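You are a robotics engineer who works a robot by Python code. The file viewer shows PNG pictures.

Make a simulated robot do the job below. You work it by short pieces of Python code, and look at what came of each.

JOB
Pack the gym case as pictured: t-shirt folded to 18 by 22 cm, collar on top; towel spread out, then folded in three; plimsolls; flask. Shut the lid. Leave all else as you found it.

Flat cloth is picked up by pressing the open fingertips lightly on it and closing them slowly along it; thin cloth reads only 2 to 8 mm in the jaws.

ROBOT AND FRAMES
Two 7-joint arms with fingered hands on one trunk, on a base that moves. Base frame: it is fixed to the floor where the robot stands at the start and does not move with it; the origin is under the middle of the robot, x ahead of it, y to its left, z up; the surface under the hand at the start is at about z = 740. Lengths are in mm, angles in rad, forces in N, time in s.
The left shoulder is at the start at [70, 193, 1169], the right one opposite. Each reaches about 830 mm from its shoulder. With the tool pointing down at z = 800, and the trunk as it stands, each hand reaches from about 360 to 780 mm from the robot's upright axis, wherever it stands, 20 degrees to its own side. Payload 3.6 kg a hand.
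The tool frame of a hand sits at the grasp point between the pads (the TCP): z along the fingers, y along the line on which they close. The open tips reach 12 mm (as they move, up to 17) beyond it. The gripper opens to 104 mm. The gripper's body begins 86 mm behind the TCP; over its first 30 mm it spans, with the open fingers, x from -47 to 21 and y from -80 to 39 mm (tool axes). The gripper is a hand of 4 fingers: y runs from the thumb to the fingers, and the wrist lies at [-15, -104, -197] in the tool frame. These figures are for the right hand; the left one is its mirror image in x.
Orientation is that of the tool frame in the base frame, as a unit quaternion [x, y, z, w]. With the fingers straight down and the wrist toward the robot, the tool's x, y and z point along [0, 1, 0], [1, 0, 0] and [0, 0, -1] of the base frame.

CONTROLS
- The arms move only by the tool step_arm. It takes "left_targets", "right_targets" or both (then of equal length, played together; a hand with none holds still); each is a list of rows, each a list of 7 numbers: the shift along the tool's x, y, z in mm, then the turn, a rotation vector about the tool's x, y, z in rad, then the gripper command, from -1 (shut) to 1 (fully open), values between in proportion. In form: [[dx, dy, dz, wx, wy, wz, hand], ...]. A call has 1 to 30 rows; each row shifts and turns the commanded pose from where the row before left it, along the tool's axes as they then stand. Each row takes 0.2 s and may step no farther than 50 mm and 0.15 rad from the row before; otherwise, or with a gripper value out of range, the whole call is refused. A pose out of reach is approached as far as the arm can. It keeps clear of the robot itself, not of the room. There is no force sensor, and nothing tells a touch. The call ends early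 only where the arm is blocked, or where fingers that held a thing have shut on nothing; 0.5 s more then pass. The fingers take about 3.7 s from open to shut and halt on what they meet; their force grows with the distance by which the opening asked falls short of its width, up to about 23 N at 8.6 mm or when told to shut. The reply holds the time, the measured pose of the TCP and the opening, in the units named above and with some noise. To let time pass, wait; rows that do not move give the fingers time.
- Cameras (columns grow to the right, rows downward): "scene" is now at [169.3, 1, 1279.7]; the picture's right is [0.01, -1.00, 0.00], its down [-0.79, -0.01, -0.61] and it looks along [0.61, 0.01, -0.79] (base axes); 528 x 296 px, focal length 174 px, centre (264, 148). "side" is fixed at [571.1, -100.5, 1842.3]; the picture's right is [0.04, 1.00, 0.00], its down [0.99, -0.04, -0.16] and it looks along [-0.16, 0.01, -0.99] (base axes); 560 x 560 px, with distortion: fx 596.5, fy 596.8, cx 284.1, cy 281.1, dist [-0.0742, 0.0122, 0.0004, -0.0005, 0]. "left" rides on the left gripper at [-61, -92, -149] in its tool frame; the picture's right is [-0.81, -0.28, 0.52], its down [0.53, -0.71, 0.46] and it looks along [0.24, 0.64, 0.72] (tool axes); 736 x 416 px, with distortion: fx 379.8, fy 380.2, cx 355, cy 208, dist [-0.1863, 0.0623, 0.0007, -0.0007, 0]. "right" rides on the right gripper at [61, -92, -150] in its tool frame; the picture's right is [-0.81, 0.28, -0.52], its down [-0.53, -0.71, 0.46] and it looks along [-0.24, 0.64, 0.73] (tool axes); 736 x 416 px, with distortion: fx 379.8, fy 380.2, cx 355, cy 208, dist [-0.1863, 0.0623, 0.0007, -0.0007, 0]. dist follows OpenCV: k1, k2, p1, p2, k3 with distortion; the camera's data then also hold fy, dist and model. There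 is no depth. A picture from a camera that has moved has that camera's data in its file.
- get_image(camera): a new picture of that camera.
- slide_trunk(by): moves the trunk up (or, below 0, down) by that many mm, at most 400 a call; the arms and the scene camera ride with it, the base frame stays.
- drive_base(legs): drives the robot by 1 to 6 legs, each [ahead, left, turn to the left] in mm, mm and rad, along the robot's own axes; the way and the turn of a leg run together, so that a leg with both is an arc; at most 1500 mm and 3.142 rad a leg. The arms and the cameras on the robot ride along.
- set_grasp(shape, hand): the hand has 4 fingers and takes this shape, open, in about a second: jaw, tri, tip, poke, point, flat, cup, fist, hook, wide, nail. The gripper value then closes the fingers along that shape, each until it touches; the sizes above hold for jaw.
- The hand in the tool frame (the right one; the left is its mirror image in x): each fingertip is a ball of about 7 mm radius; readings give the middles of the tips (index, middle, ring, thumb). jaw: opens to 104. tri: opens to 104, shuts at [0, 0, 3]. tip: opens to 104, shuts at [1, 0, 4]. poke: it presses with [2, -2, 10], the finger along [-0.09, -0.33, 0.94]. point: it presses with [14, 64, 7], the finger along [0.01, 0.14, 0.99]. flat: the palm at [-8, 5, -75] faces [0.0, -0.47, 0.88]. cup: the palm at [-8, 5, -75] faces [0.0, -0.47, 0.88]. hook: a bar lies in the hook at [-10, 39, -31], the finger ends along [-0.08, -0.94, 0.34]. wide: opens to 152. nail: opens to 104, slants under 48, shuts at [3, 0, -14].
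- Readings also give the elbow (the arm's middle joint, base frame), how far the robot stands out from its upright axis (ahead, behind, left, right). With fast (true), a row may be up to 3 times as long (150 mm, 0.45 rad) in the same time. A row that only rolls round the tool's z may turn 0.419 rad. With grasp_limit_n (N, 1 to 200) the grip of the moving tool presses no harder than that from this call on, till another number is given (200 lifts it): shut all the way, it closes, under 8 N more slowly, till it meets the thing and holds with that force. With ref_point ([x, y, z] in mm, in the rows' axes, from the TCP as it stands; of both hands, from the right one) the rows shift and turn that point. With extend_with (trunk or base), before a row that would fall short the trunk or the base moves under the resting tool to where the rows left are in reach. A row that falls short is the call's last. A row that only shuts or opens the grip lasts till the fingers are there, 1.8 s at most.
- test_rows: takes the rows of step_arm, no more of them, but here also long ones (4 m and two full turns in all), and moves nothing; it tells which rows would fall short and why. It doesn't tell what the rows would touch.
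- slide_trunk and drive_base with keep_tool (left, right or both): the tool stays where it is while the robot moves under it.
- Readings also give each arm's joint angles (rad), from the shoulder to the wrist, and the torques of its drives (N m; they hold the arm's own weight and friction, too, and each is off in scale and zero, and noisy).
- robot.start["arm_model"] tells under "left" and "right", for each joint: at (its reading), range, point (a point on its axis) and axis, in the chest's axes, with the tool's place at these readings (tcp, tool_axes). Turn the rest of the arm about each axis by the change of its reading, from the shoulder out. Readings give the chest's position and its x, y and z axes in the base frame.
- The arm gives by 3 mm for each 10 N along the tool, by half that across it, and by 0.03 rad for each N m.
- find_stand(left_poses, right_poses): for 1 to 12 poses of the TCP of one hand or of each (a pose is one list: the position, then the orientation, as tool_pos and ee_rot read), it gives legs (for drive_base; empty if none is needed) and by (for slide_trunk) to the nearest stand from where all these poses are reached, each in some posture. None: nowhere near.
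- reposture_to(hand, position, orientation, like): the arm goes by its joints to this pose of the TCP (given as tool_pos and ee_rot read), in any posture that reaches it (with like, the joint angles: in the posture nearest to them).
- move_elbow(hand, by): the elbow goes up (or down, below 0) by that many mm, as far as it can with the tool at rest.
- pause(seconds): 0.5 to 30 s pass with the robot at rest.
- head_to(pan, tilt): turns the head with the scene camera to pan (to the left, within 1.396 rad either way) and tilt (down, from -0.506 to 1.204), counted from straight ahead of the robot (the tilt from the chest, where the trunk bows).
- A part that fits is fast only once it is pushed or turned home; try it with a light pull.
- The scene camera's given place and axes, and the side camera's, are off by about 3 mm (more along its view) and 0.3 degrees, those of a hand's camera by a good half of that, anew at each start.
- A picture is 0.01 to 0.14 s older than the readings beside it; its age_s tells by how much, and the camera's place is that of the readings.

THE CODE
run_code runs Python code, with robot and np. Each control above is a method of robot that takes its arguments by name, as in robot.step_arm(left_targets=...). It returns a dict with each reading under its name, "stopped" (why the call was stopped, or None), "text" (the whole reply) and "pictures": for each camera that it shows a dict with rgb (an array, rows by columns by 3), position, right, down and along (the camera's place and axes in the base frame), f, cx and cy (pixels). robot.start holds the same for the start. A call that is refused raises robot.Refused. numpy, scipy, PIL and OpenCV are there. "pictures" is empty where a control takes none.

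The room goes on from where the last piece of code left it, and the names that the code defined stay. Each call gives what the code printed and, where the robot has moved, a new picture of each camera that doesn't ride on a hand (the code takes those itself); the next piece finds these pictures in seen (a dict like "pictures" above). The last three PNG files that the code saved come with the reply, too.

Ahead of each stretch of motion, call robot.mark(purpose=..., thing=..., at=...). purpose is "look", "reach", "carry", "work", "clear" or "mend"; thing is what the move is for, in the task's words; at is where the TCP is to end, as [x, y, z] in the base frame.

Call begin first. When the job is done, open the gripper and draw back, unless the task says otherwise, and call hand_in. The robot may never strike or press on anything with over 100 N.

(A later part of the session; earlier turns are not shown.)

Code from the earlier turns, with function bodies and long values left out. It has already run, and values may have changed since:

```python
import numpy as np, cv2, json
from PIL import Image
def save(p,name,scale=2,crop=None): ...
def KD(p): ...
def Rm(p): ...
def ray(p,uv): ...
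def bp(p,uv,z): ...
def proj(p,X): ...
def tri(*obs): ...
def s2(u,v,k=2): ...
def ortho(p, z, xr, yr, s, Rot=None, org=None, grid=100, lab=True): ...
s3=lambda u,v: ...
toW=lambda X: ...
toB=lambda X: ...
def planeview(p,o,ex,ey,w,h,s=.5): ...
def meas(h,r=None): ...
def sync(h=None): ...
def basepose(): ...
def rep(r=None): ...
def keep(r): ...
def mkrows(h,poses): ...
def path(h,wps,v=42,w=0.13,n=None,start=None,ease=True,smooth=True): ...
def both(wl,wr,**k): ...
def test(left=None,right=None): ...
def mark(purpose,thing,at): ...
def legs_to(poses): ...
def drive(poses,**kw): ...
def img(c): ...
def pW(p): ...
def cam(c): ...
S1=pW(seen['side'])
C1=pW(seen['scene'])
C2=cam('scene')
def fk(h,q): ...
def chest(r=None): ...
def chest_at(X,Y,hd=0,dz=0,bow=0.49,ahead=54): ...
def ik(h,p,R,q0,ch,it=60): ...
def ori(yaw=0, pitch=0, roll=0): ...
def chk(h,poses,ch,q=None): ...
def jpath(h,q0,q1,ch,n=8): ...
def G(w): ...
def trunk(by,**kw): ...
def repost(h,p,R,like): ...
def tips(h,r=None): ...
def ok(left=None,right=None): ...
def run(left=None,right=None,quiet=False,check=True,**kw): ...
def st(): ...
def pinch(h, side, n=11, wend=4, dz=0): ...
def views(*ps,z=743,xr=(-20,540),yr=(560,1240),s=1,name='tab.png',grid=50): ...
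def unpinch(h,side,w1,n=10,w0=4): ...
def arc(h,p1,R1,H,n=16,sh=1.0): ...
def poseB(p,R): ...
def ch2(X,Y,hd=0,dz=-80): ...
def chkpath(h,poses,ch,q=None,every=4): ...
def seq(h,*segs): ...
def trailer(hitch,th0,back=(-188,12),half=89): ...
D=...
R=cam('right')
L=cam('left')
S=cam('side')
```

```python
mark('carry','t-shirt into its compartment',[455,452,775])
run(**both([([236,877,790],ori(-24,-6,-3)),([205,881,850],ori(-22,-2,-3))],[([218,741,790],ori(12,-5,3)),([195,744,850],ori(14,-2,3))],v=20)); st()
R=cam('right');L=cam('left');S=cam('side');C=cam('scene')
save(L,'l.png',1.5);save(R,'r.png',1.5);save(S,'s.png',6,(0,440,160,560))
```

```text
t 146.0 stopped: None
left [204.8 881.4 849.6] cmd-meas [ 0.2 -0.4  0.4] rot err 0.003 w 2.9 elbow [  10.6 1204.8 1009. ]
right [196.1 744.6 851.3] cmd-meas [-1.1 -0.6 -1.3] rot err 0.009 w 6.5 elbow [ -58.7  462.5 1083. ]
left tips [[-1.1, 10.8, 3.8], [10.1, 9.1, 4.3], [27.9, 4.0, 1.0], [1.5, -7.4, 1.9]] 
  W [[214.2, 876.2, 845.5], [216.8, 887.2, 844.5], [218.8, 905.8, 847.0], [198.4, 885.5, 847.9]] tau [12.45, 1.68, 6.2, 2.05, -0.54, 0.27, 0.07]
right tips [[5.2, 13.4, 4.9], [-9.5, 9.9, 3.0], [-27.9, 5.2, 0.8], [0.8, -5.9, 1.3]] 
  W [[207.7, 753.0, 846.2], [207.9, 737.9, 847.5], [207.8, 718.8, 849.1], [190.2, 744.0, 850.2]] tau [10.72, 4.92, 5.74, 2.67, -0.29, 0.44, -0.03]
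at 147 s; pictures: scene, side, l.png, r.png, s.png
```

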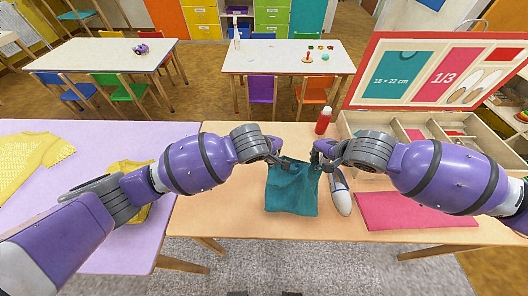

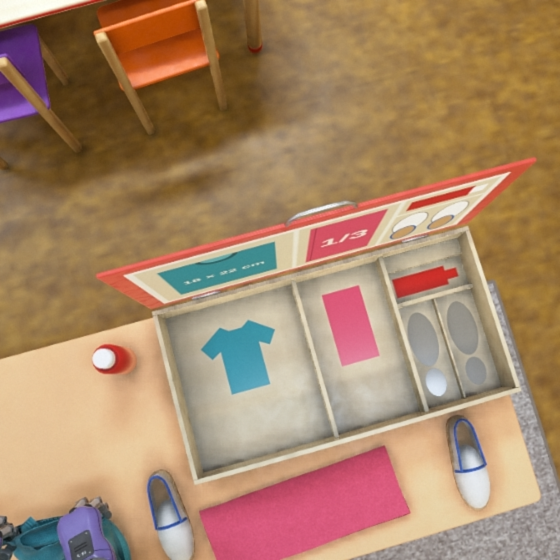

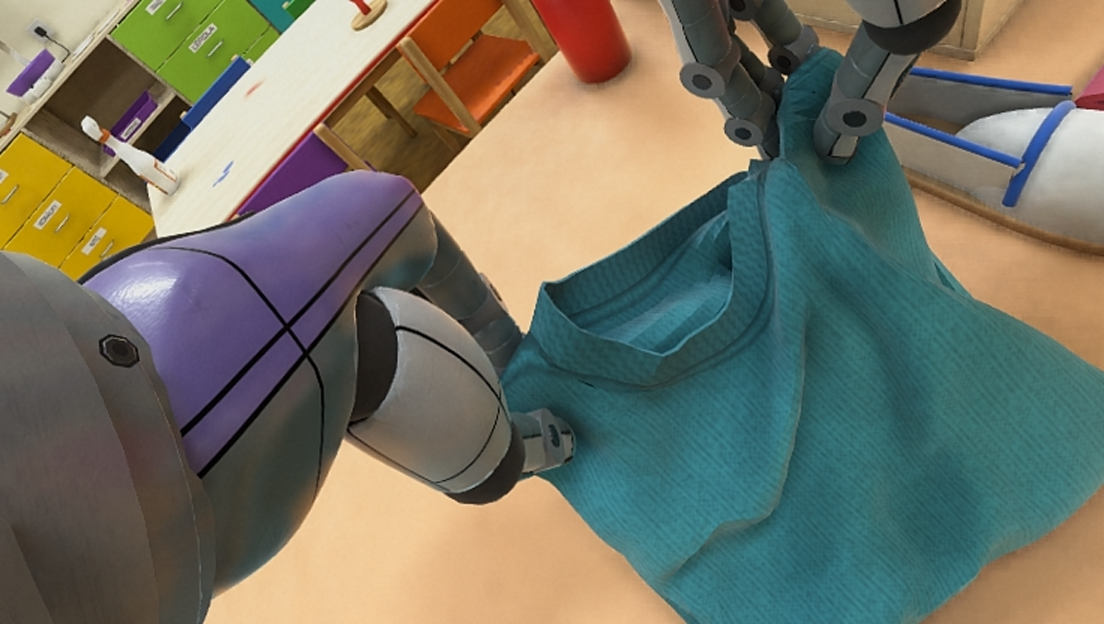

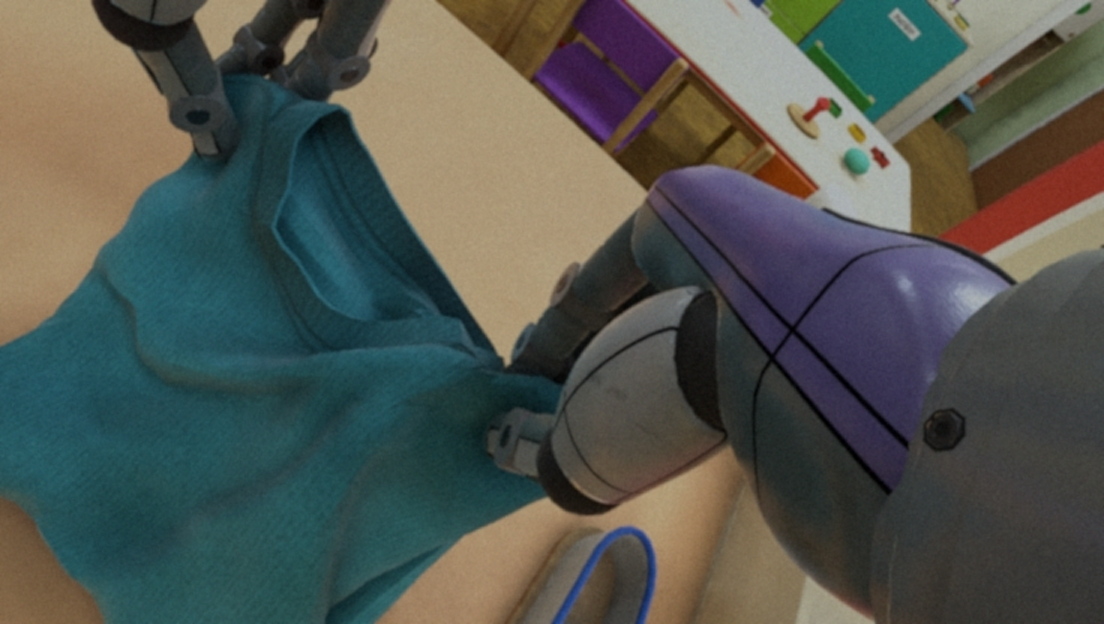

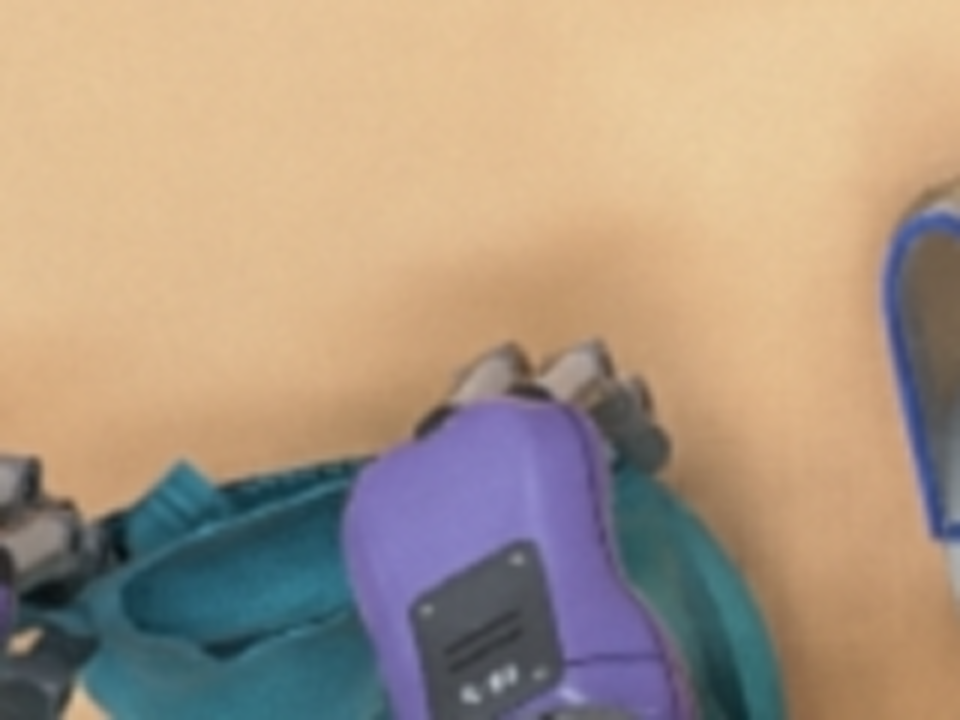

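```python
run(**both([([170,900,935],ori(-20,0,-3)),([195,954,1035],ori(-18,0,-3))],[([165,763,935],ori(16,0,3)),([195,817,1035],ori(18,0,3))],v=26)); 
C=cam('scene');L=cam('left');save(C,'c.png',5,(170,60,370,260)); save(L,'l.png',1.5)
```

```text
t 149.5 stopped: None
left [ 194.2  953.9 1034.5] cmd-meas [0.8 0.1 0.5] rot err 0.007 w 2.9 elbow [  38.5 1252.6 1084. ]
right [ 195.7  818.8 1035.8] cmd-meas [-0.7 -1.8 -0.8] rot err 0.012 w 6.5 elbow [  25.1  503.  1135. ]
at 150 s; pictures: scene, side, c.png, l.png
```

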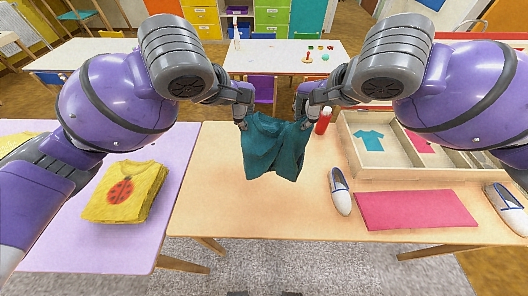

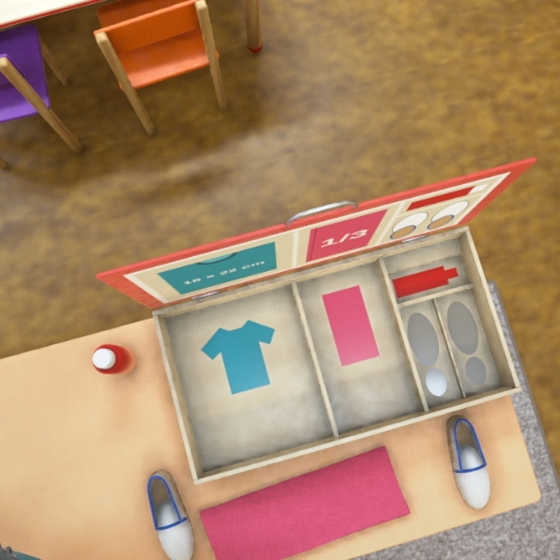

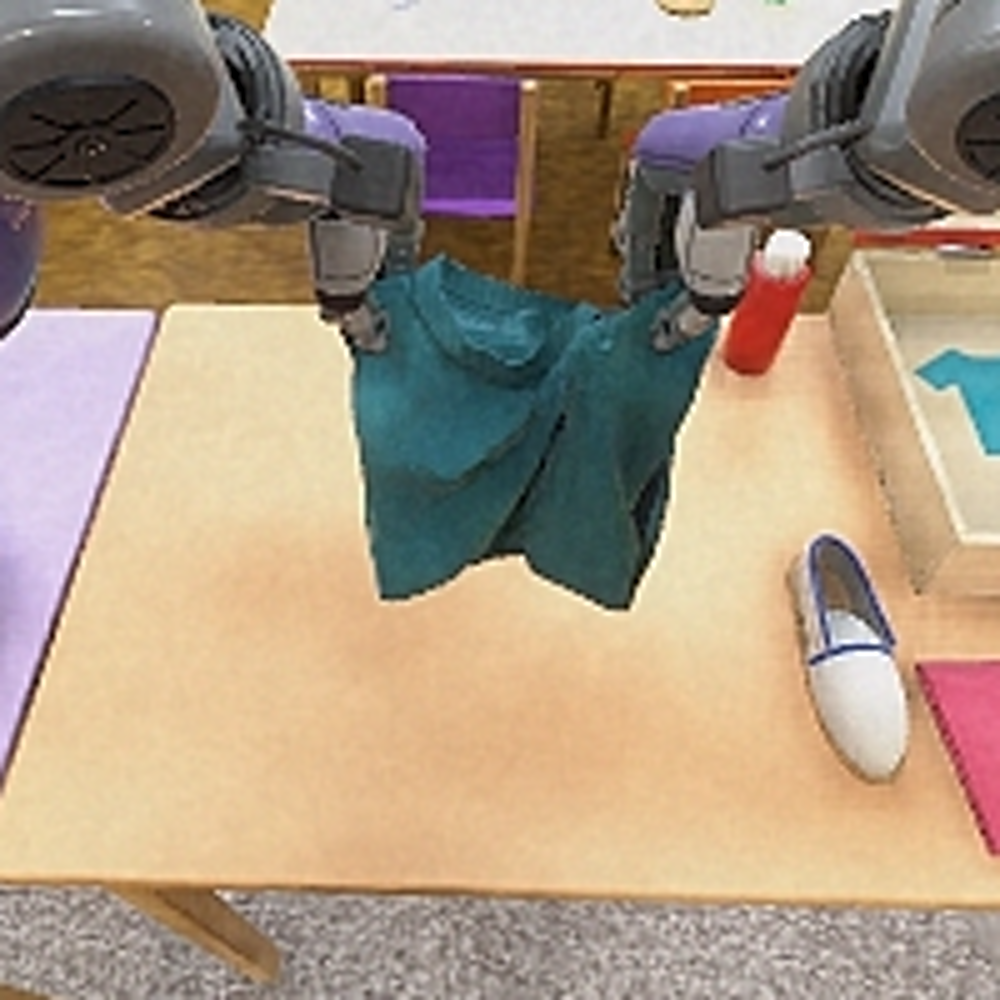

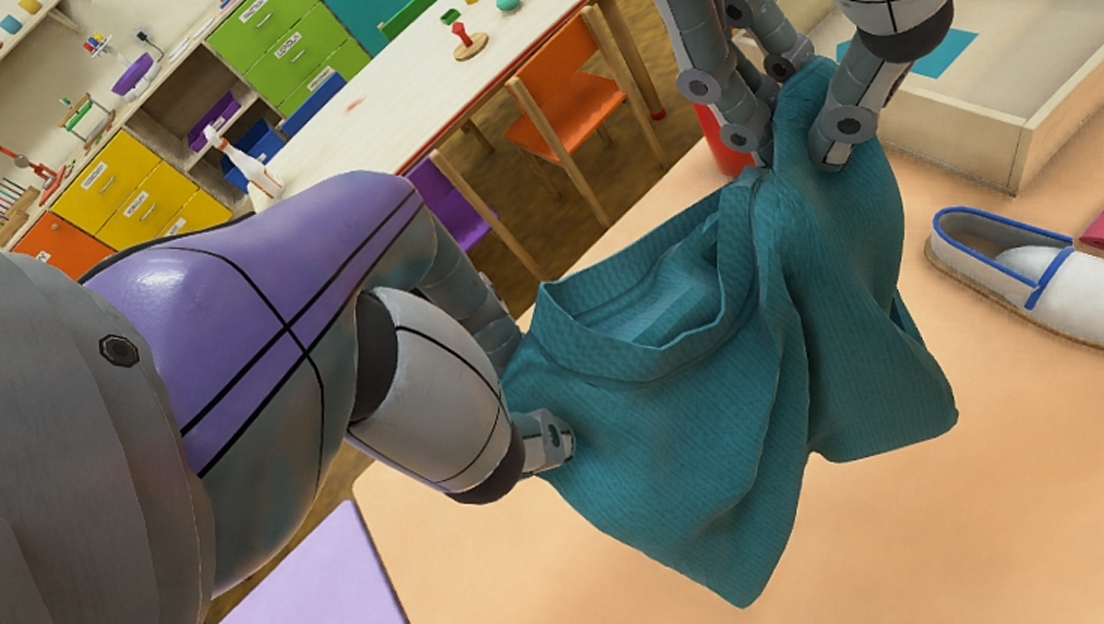

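```python
cz=lambda u,v,k=5,o=(170,60):((u+.5)/k-.5+o[0],(v+.5)/k-.5+o[1])
b1=tri((C,cz(383,599)),(L,s2(745,607,1.5)));b2=tri((C,cz(629,609)),(L,s2(958,418,1.5)));print(b1,b2)
assert min(b1[0][2],b2[0][2])>825
drive([(-238,470,0)]); rep()
C=cam('scene');L=cam('left');S=cam('side');save(L,'l.png',1.5)
```

```text
(array([138.2, 960.2, 868.5]), [array([ 0.5, -0. ]), array([-1.3,  1.6])]) (array([123.6, 821.8, 888.9]), [array([-0.2,  0.1]), array([ 0.1, -0.7])])
base -236.0 470.7 -0.12 None
t 157.0 stopped: None
left [ 205.8  514.3 1034.5] cmd-meas [0. 0. 0.] rot err 0.000 w 2.9 elbow [  54.9  815.7 1084. ]
right [ 205.7  379.3 1035.3] cmd-meas [0. 0. 0.] rot err 0.000 w 6.5 elbow [  31.4   66.5 1134. ]
at 158 s; pictures: scene, side, l.png
```

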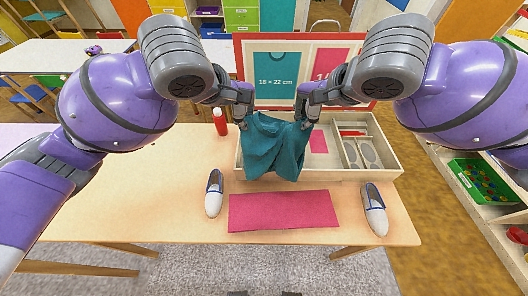

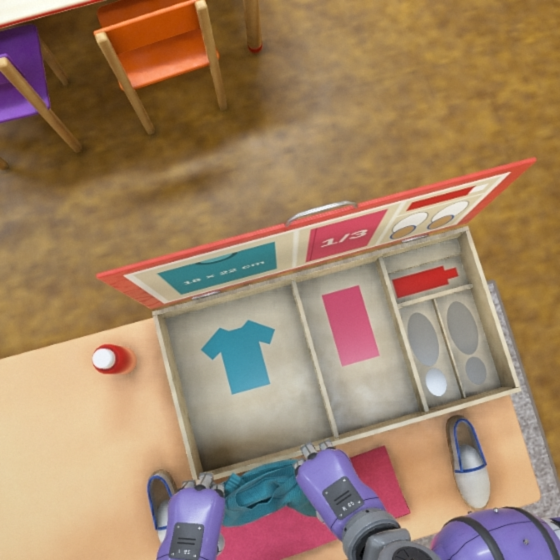

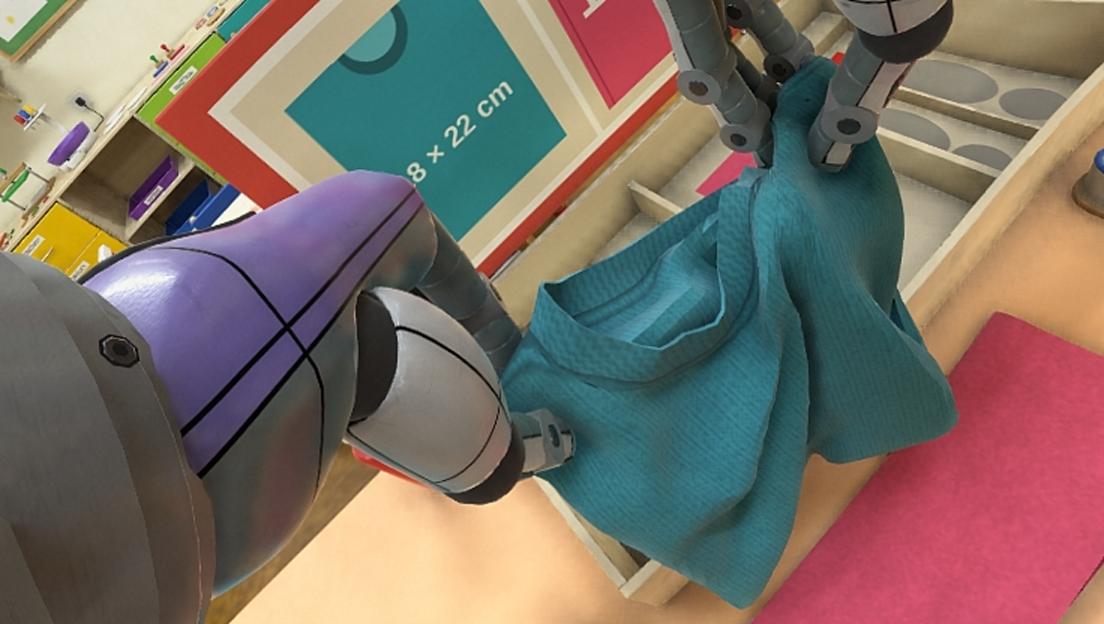

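```python
run(**both([([308,523,1008],ori(-18,0,-3))],[([308,381,1008],ori(18,0,3))],v=24),quiet=True)
trunk(-70); rep()
wl=[([325,523,900],),([365,523,845],ori(-18,3,-3)),([415,523,802],ori(-18,5,-3)),([448,523,782],ori(-18,5,-3))]
wr=[([325,381,900],),([365,381,845],ori(18,3,3)),([415,381,802],ori(18,5,3)),([448,381,782],ori(18,5,3))]
print(ok(**both(wl,wr,v=20)))
C=cam('scene');L=cam('left');S=cam('side');R=cam('right');save(L,'l.png',1.5);save(R,'r.png',1.5)
```

```text
chest [-183.9  470.1 1155.4] bow 0.520 None [-379.0, 158.0]
t 160.9 stopped: None
left [308.2 524.  938.3] cmd-meas [0. 0. 0.] rot err 0.000 w 2.9 elbow [ 70.7 765.7 967. ]
right [308.2 382.5 938.6] cmd-meas [0. 0. 0.] rot err 0.000 w 6.5 elbow [ 60.4 131.5 988. ]
True
at 162 s; pictures: scene, side, l.png, r.png
```

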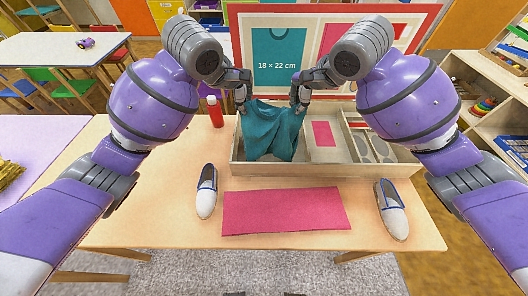

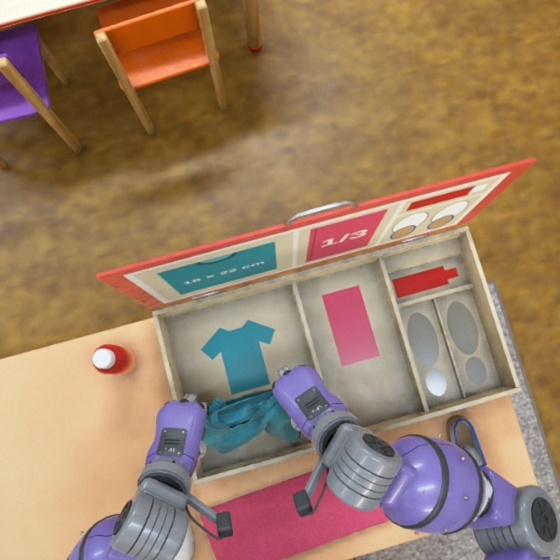

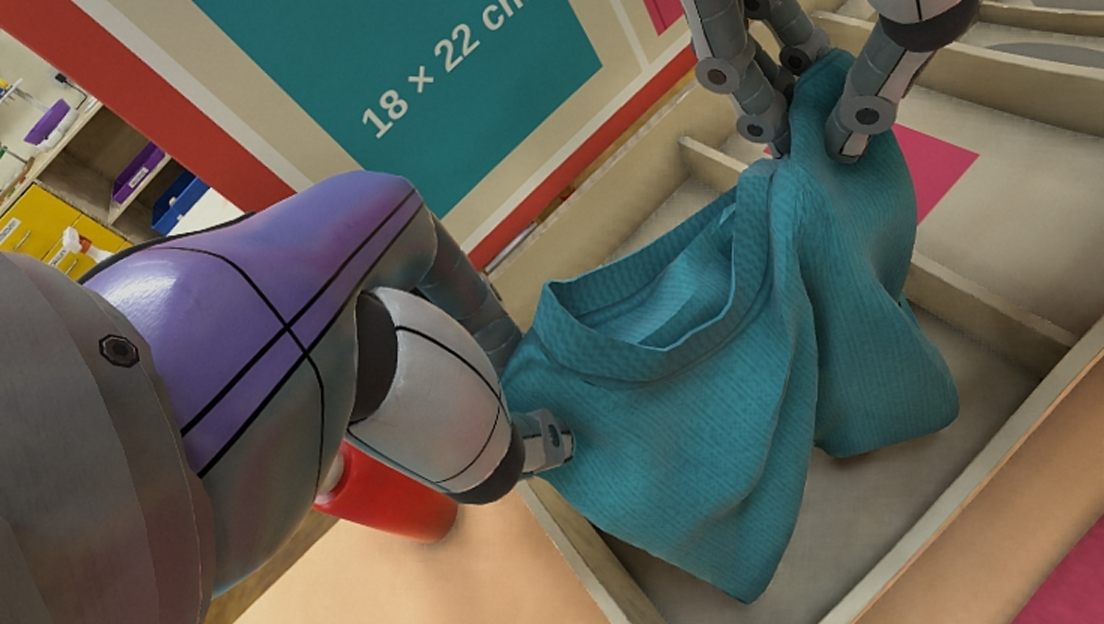

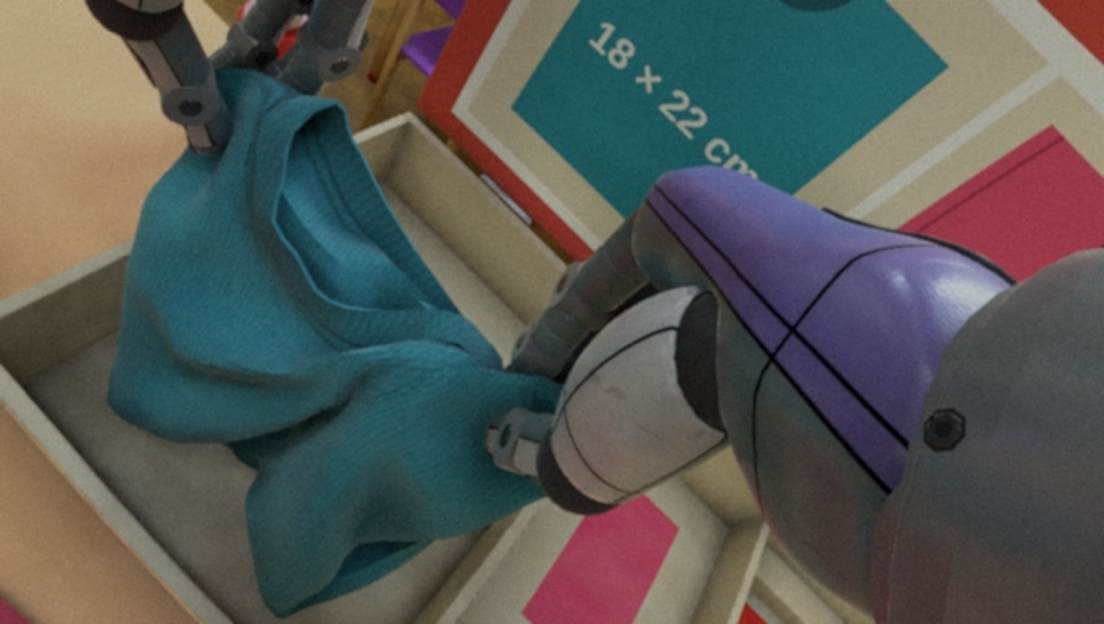

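```python
wl=[([335,523,905],),([378,523,855],ori(-18,3,-3)),([420,523,808],ori(-18,5,-3)),([448,523,778],ori(-18,5,-3))]
wr=[([335,381,905],),([378,381,855],ori(18,3,3)),([420,381,808],ori(18,5,3)),([448,381,778],ori(18,5,3))]
run(**both(wl,wr,v=18)); st()
C=cam('scene');L=cam('left');S=cam('side');R=cam('right');save(L,'l.png',1.5);save(R,'r.png',1.5);views(C,S,z=765,xr=(190,540),yr=(280,620),s=.45)
```

```text
t 164.7 stopped: None
left [448.8 523.2 777.6] cmd-meas [-0.8 -0.2  0.4] rot err 0.006 w 2.9 elbow [ 80.2 706.8 956. ]
right [448.  381.4 776.9] cmd-meas [-0.  -0.4  1.1] rot err 0.006 w 6.5 elbow [ 76.7 203.7 964. ]
left tips [[-1.1, 10.8, 3.8], [10.1, 9.1, 4.3], [27.9, 4.0, 1.0], [0.2, -6.3, 2.6]] 
  W [[459.0, 518.5, 774.8], [460.9, 529.6, 773.6], [461.4, 548.3, 775.6], [443.1, 525.1, 774.5]] tau [15.38, 2.01, 4.47, 4.23, -0.39, 0.56, 0.08]
right tips [[5.2, 13.4, 4.9], [-9.5, 9.9, 3.0], [-27.9, 5.2, 0.8], [3.4, -5.9, 1.2]] 
  W [[459.4, 390.8, 773.4], [460.6, 375.6, 774.2], [461.8, 356.6, 775.0], [441.4, 382.8, 775.4]] tau [16.93, 1.08, 3.8, 5.26, -0.07, 0.83, 0.07]
at 165 s; pictures: scene, side, l.png, r.png, tab.png
```

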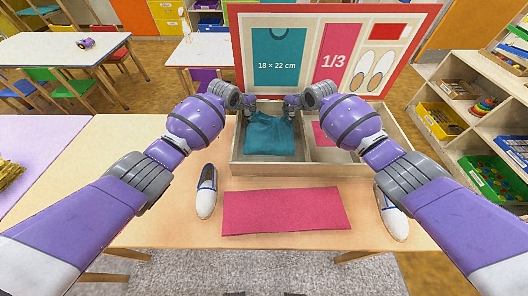

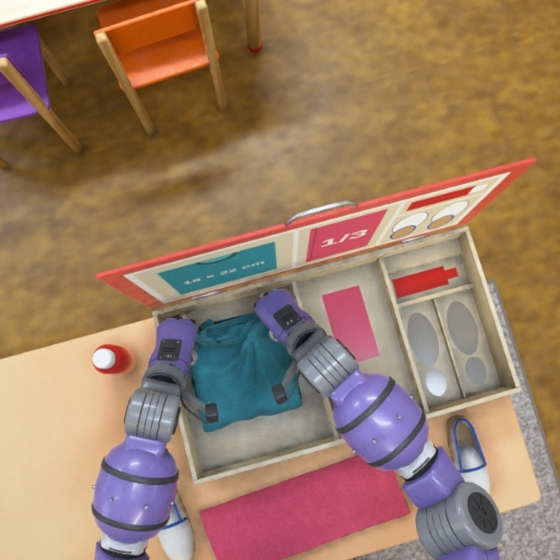

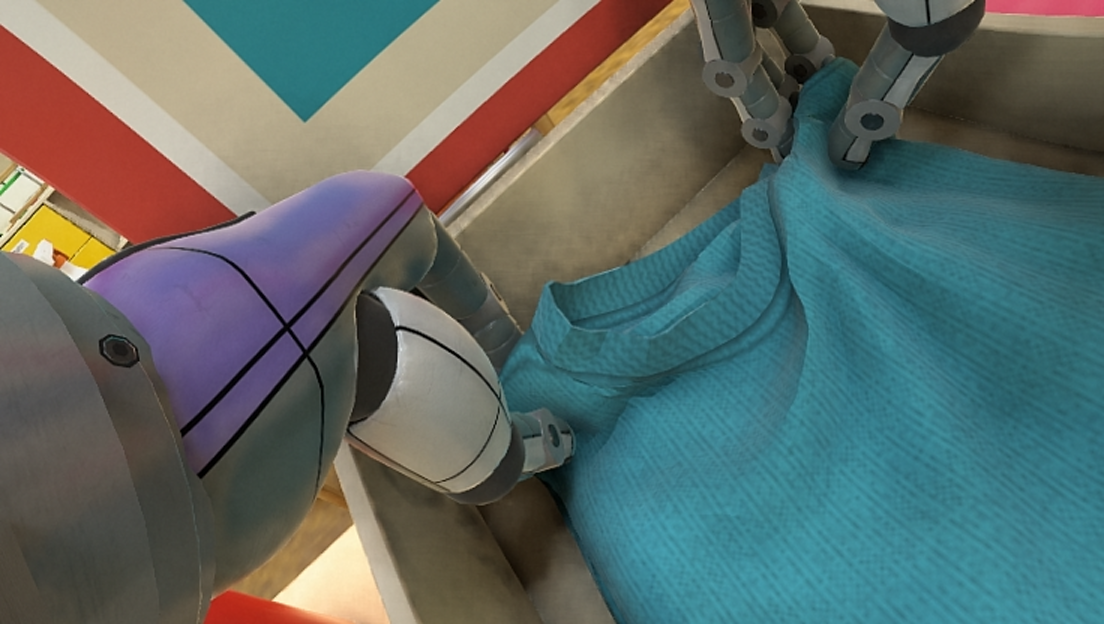

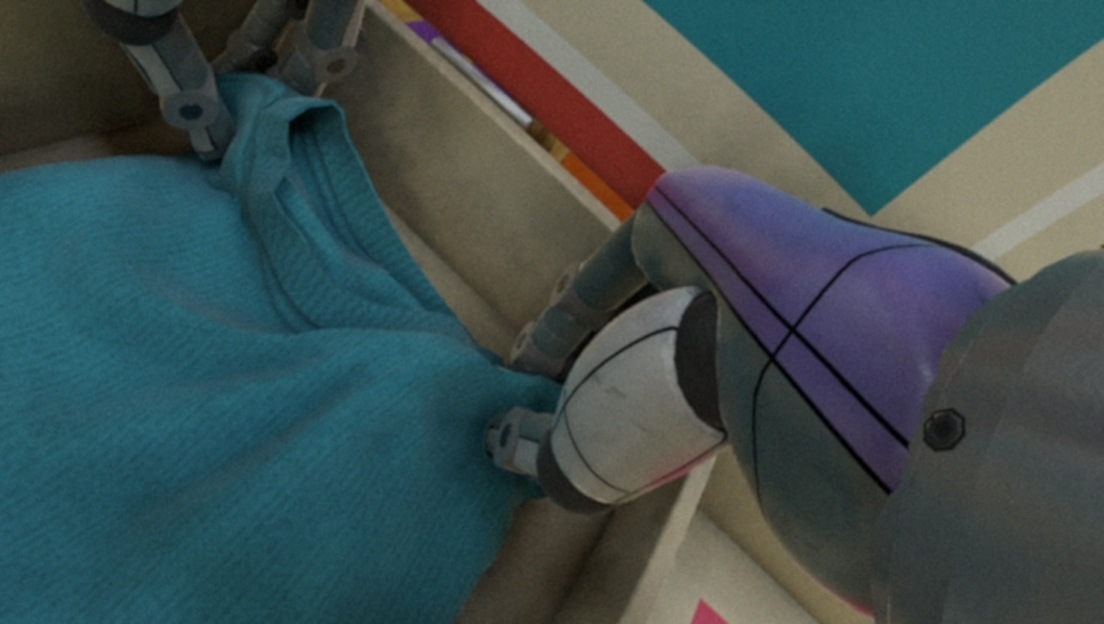

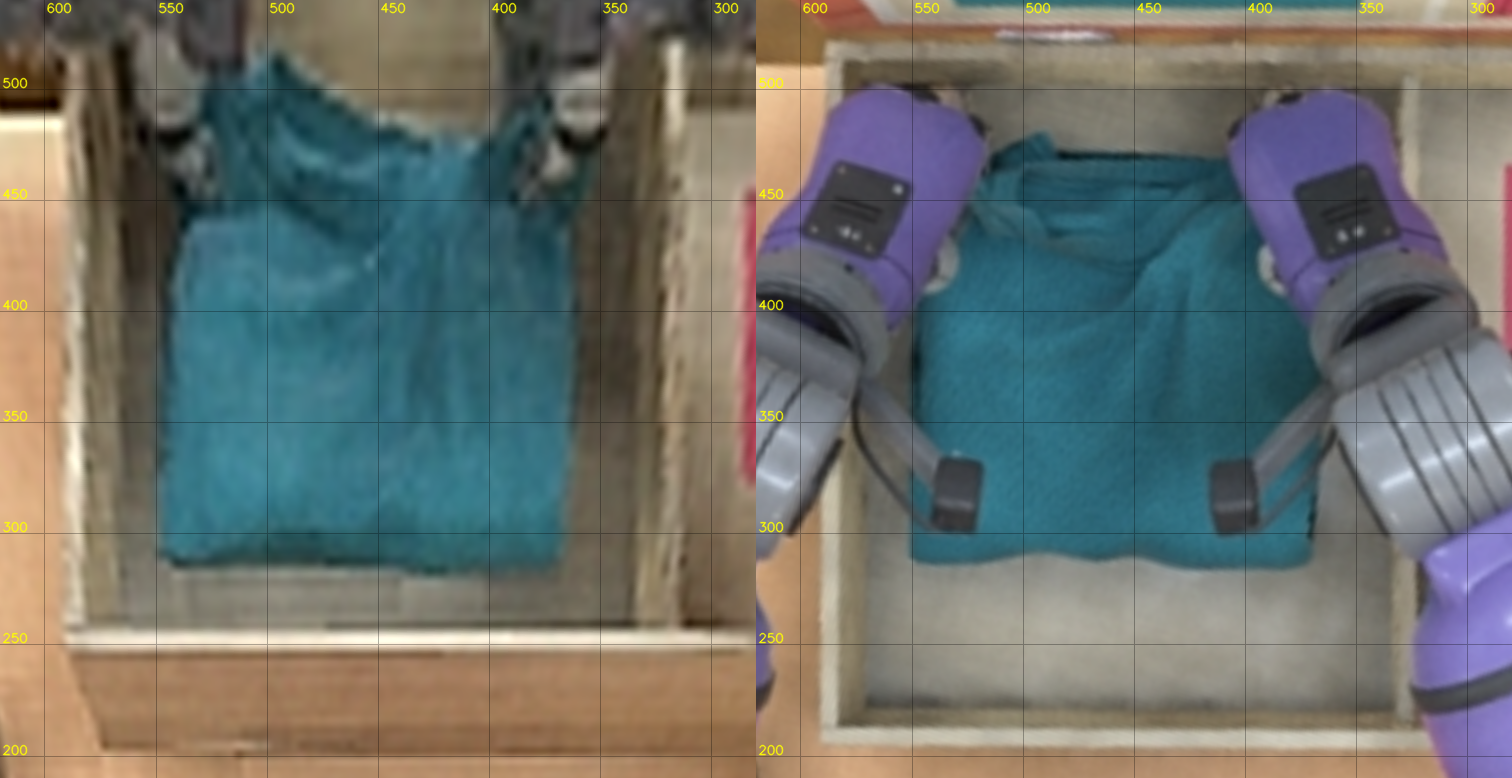

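```python
mark('clear','t-shirt',[330,452,900])
lp=seq('left',([([446,524,770],ori(-18,8,-3),-1)],dict(n=2,ease=False)),([([444,524,773],None,G(24))],dict(n=5,ease=False)),([([436,524,815],),([300,575,900],ori(-25,0,-3))],dict(n=9)))
rp=seq('right',([([446,381,770],ori(18,8,3),-1)],dict(n=2,ease=False)),([([444,381,773],None,G(24))],dict(n=5,ease=False)),([([436,381,815],),([300,320,900],ori(25,0,3))],dict(n=9)))
run(left=lp,right=rp)
C=cam('scene');L=cam('left');S=cam('side');R=cam('right');save(L,'l.png',1.5);save(R,'r.png',1.5);views(C,S,z=765,xr=(190,540),yr=(280,620),s=.45)
```

```text
t 169.6 stopped: None
left [300.1 575.4 898.9] cmd-meas [-0.1 -0.4  1.1] rot err 0.002 w 22.3 elbow [ 31.6 817.2 957. ]
right [300.7 319.7 899.1] cmd-meas [-0.7  0.3  0.9] rot err 0.006 w 23.8 elbow [ 14.   79.9 985. ]
at 170 s; pictures: scene, side, l.png, r.png, tab.png
```

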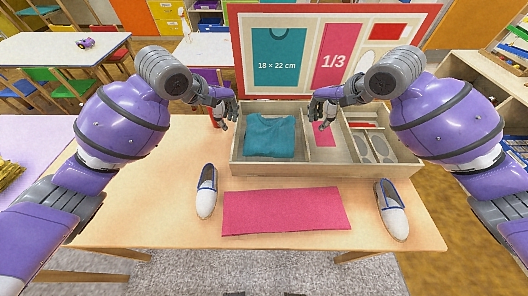

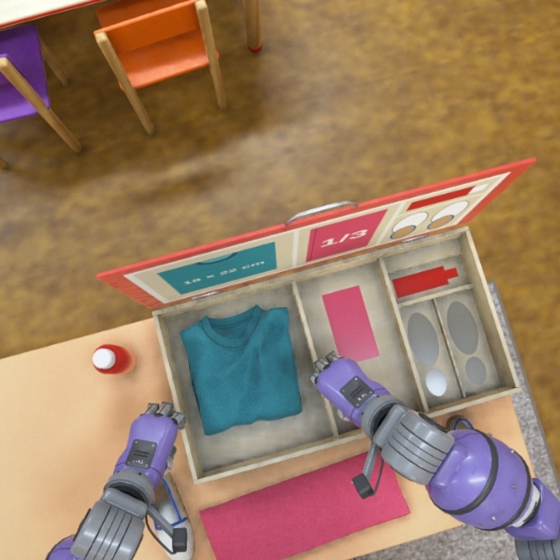

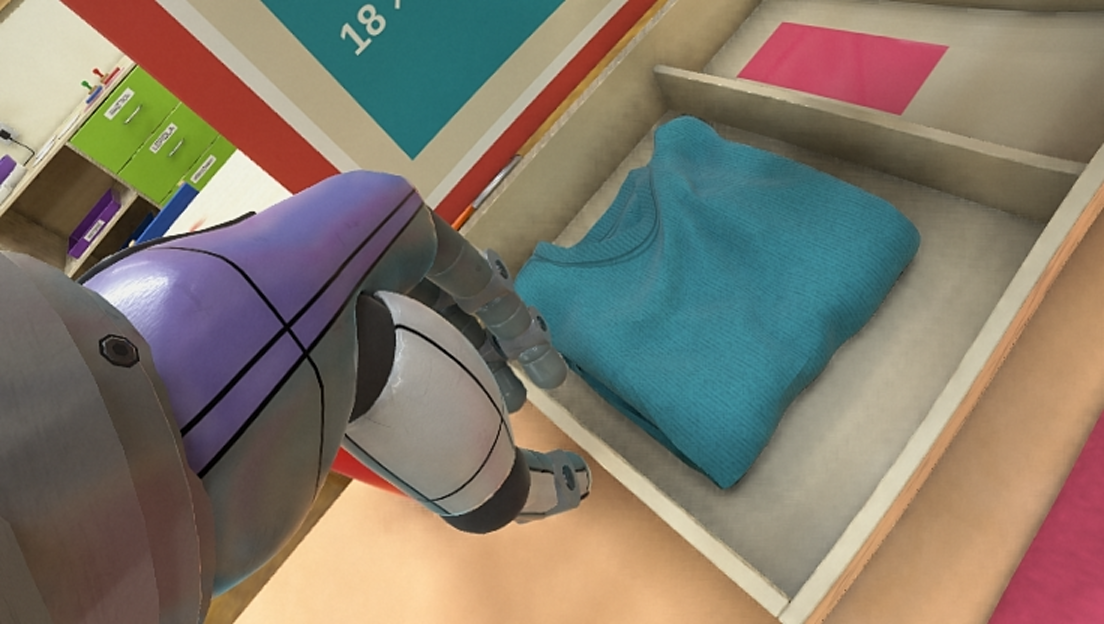

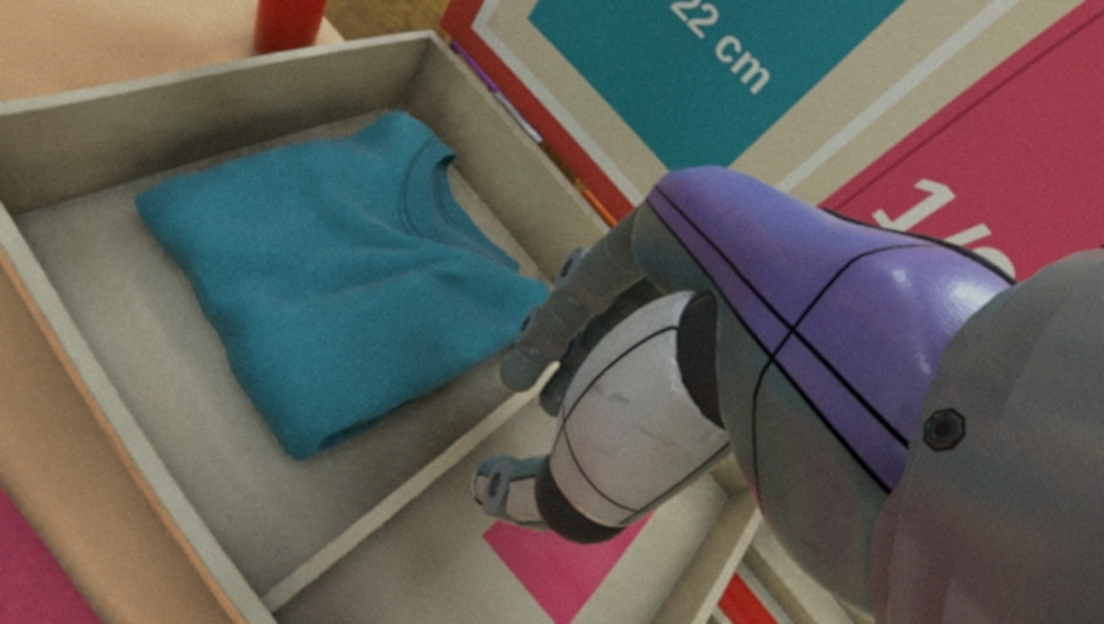

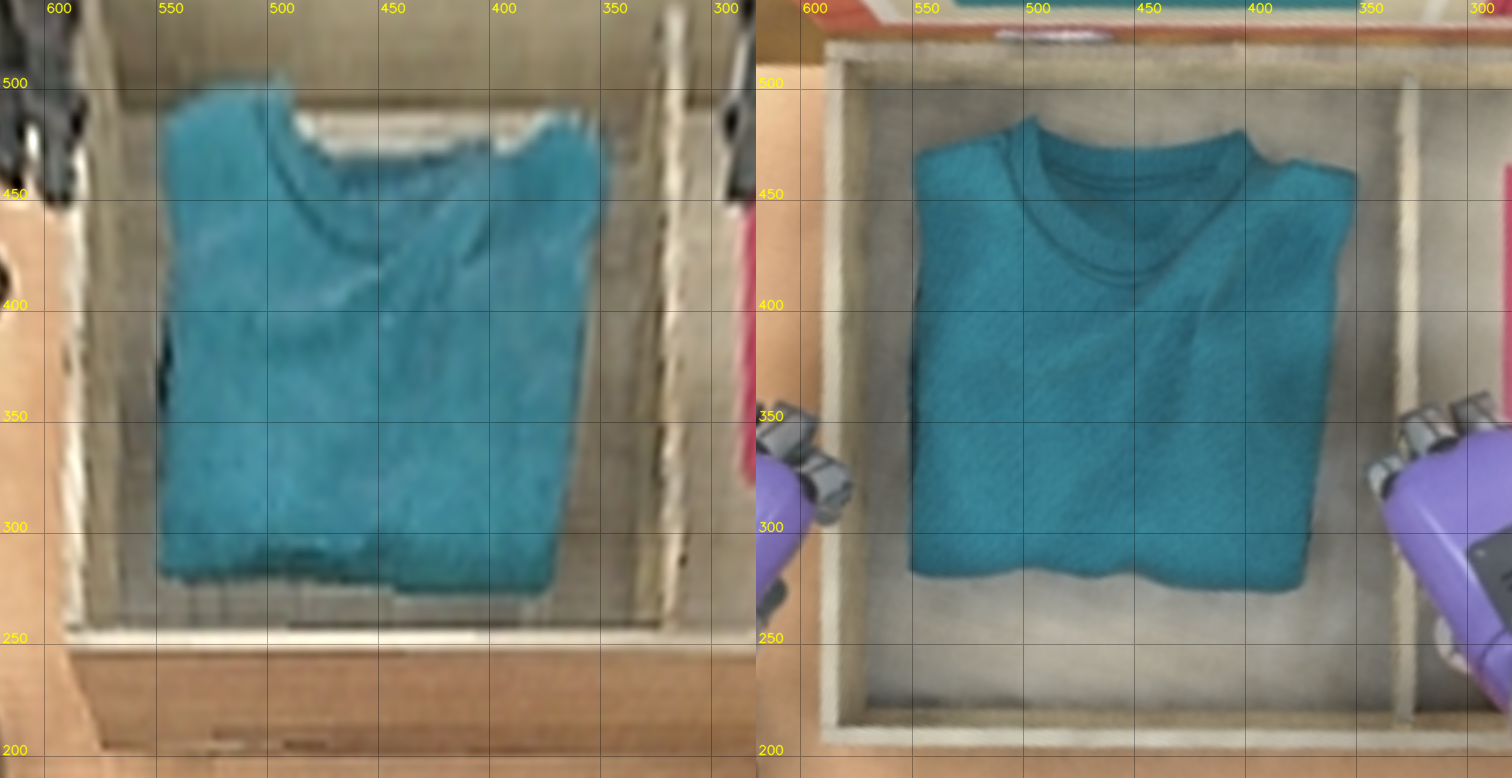

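```python
mark('work','t-shirt: square the shoulders to 18 by 22 cm',[440,525,773])
lp=seq('left',([([395,535,850],ori(-22,0,0)),([424,529,805],ori(-20,-2,0)),([424,529,773],)],dict(n=10)),([([441,523,773],)],dict(n=5)),([([440,523,810],),([300,590,890],ori(-25,0,-3))],dict(n=8)))
rp=seq('right',([([392,368,850],ori(22,0,0)),([420,376,805],ori(20,-2,0)),([420,376,773],)],dict(n=10)),([([438,394,773],)],dict(n=5)),([([437,394,810],),([290,300,890],ori(25,0,3))],dict(n=8)))
run(left=lp,right=rp)
C=cam('scene');L=cam('left');S=cam('side');R=cam('right');save(L,'l.png',1.5);save(R,'r.png',1.5);views(C,S,z=765,xr=(190,540),yr=(280,620),s=.45)
def cloth_rect(p,z,xr,yr,col='teal'):
    s=.5; im=ortho(p,z,xr,yr,s,grid=0).astype(int); r_,g_,b_=im[...,0],im[...,1],im[...,2]
    m=((b_-r_>22)&(g_-r_>15)) if col=='teal' else ((r_-g_>55)&(b_-g_>5))
    n,lab,stt,_=cv2.connectedComponentsWithStats(cv2.morphologyEx(m.astype('u1'),cv2.MORPH_OPEN,np.ones((3,3)))); k=1+stt[1:,4].argmax()
    ii,jj=np.nonzero(lab==k); pts=np.c_[xr[1]-ii*s,yr[1]-jj*s].astype('f4')
    rc=cv2.minAreaRect(pts); print('bbox X',pts[:,0].min(),pts[:,0].max(),'Y',pts[:,1].min(),pts[:,1].max(),'rect',np.round(rc[0]),np.round(rc[1]),round(rc[2],1),'fill %.2f'%(len(pts)*s*s/rc[1][0]/rc[1][1]))
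    return pts
_=cloth_rect(S,768,(222,510),(335,570))
```

```text
t 174.8 stopped: None
left [300.1 590.3 889.3] cmd-meas [-0.1 -0.3  0.7] rot err 0.003 w 23.4 elbow [ 20.9 828.  955. ]
right [290.9 299.6 889. ] cmd-meas [-0.9  0.4  1. ] rot err 0.006 w 23.8 elbow [ -4.7  61.8 987. ]
bbox X 284.0 501.0 Y 357.5 554.0 rect [393. 456.] [191. 214.] 87.6 fill 0.91
at 175 s; pictures: scene, side, l.png, r.png, tab.png
```

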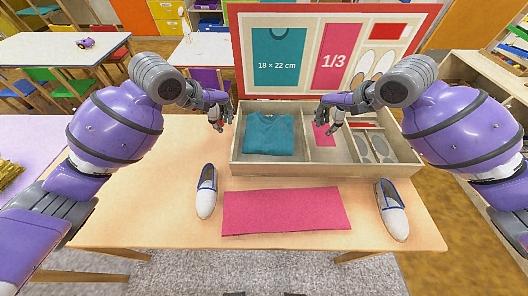

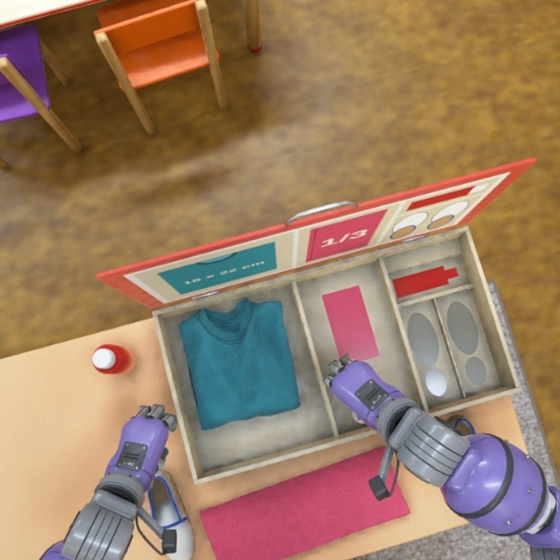

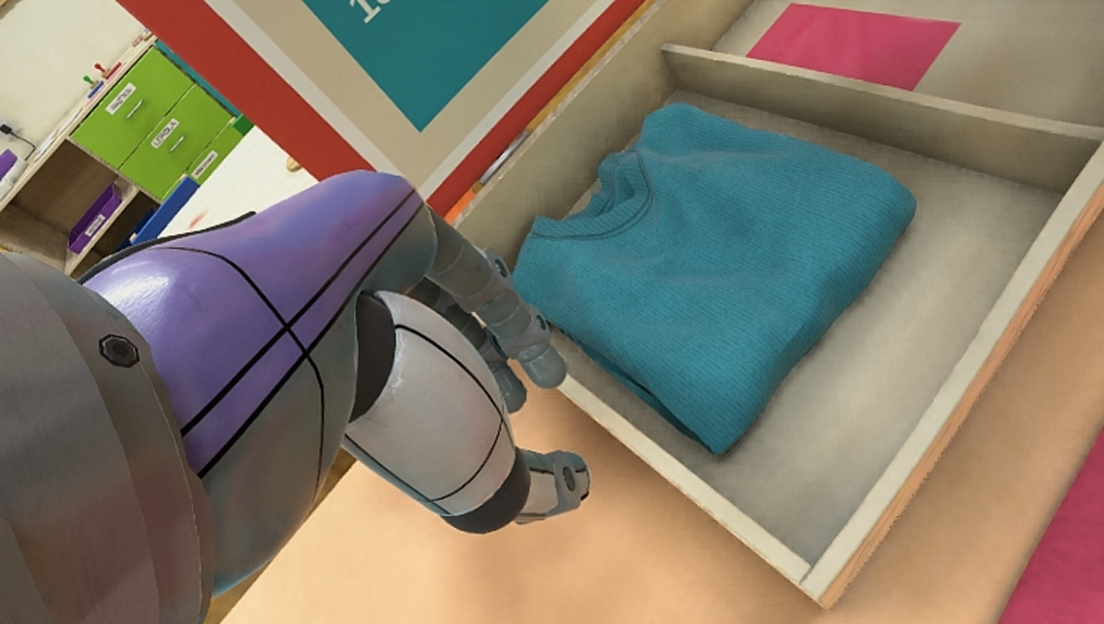

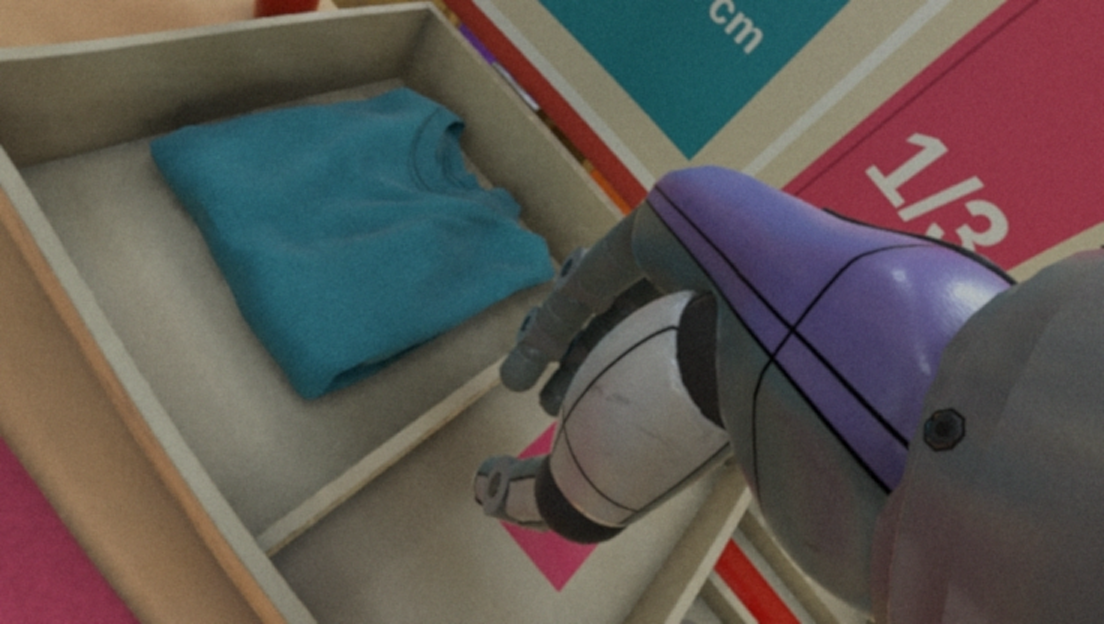

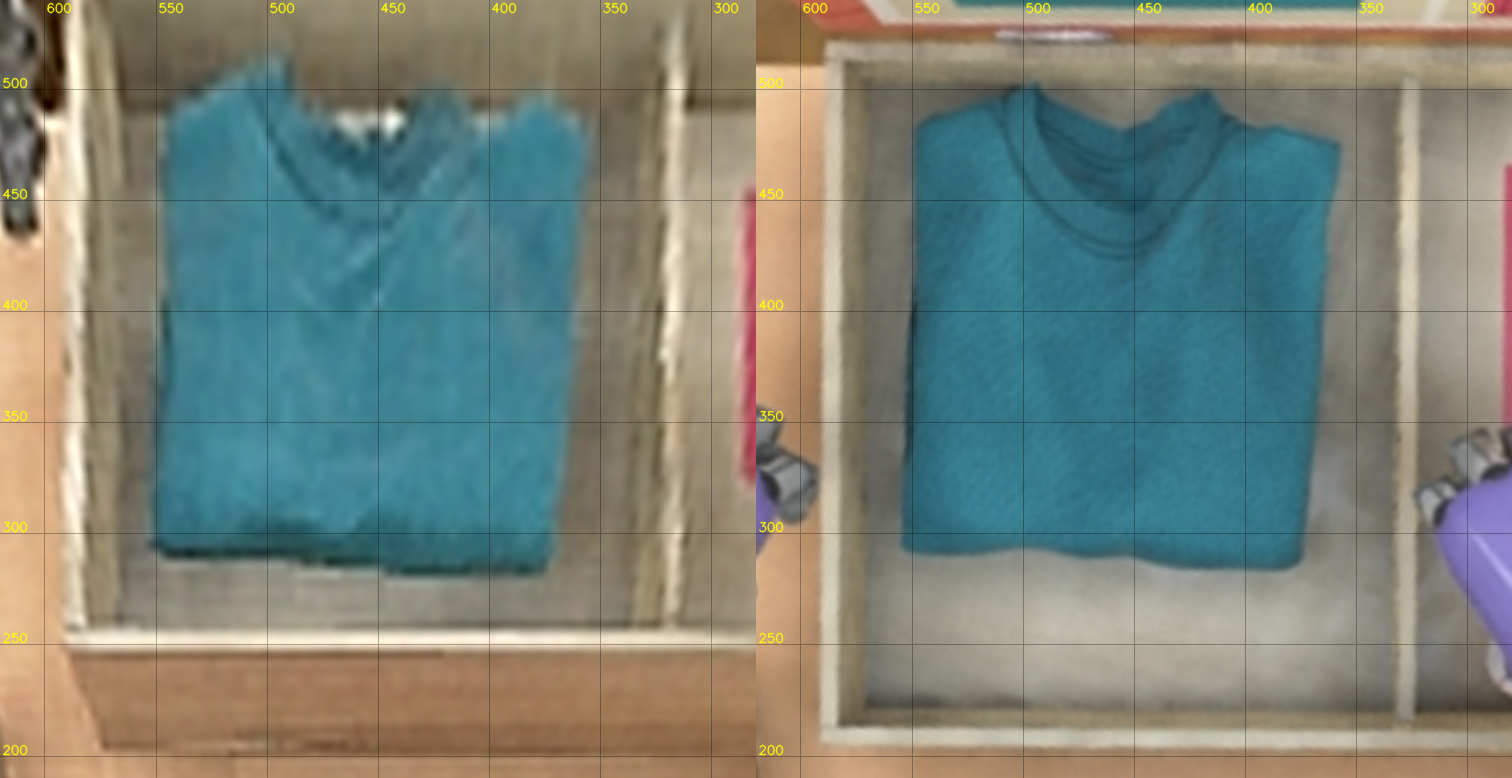

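```python
Image.fromarray(np.vstack([ortho(p,749,(0,220),(200,640),.4,grid=50) for p in (S1,C)])).save('tab.png')
mark('reach','towel, near corners of the top layer',[60,563,760])
D=both([([150,570,860],ori(-32,0,0)),([62,563,800],ori(-32,1,0),G(26))],[([160,268,860],ori(36,0,0)),([76,266,800],ori(38,1,0),G(26))])
run(**D); st()
L=cam('left');R=cam('right');save(L,'l.png',1.5)
Image.fromarray(np.hstack([ortho(L,749,(0,200),(450,650),.25,grid=20),ortho(R,749,(0,200),(190,390),.25,grid=20)])).save('z.png')
```

```text
left hand would fall short: row 6, 7, 8 (row 6: joint 4 at its end (1 is at the shoulder); short by 35.0 mm and 0.0 rad; the last pose is in reach with the trunk moved by 50.0 mm; with extend_with the robot looks for a place from which the rows are in reach)
left fingertips at the last pose, as now bent (base frame): [[871.0, -193.0, 795.0], [864.0, -209.0, 795.0], [859.0, -225.0, 798.0], [906.0, -211.0, 795.0]]
right fingertips at the last pose, as now bent (base frame): [[796.0, 63.0, 796.0], [783.0, 74.0, 796.0], [769.0, 84.0, 800.0], [816.0, 98.0, 796.0]]
Traceback (most recent call last):
  File "code60", line 5, in <module>
    run(**D); st()
    ~~~^^^^^
  File "code14", line 21, in run
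    if check: assert ok(left,right),'not in reach'
                     ~~^^^^^^^^^^^^
AssertionError: not in reach
at 175 s; pictures: scene, side, tab.png
```

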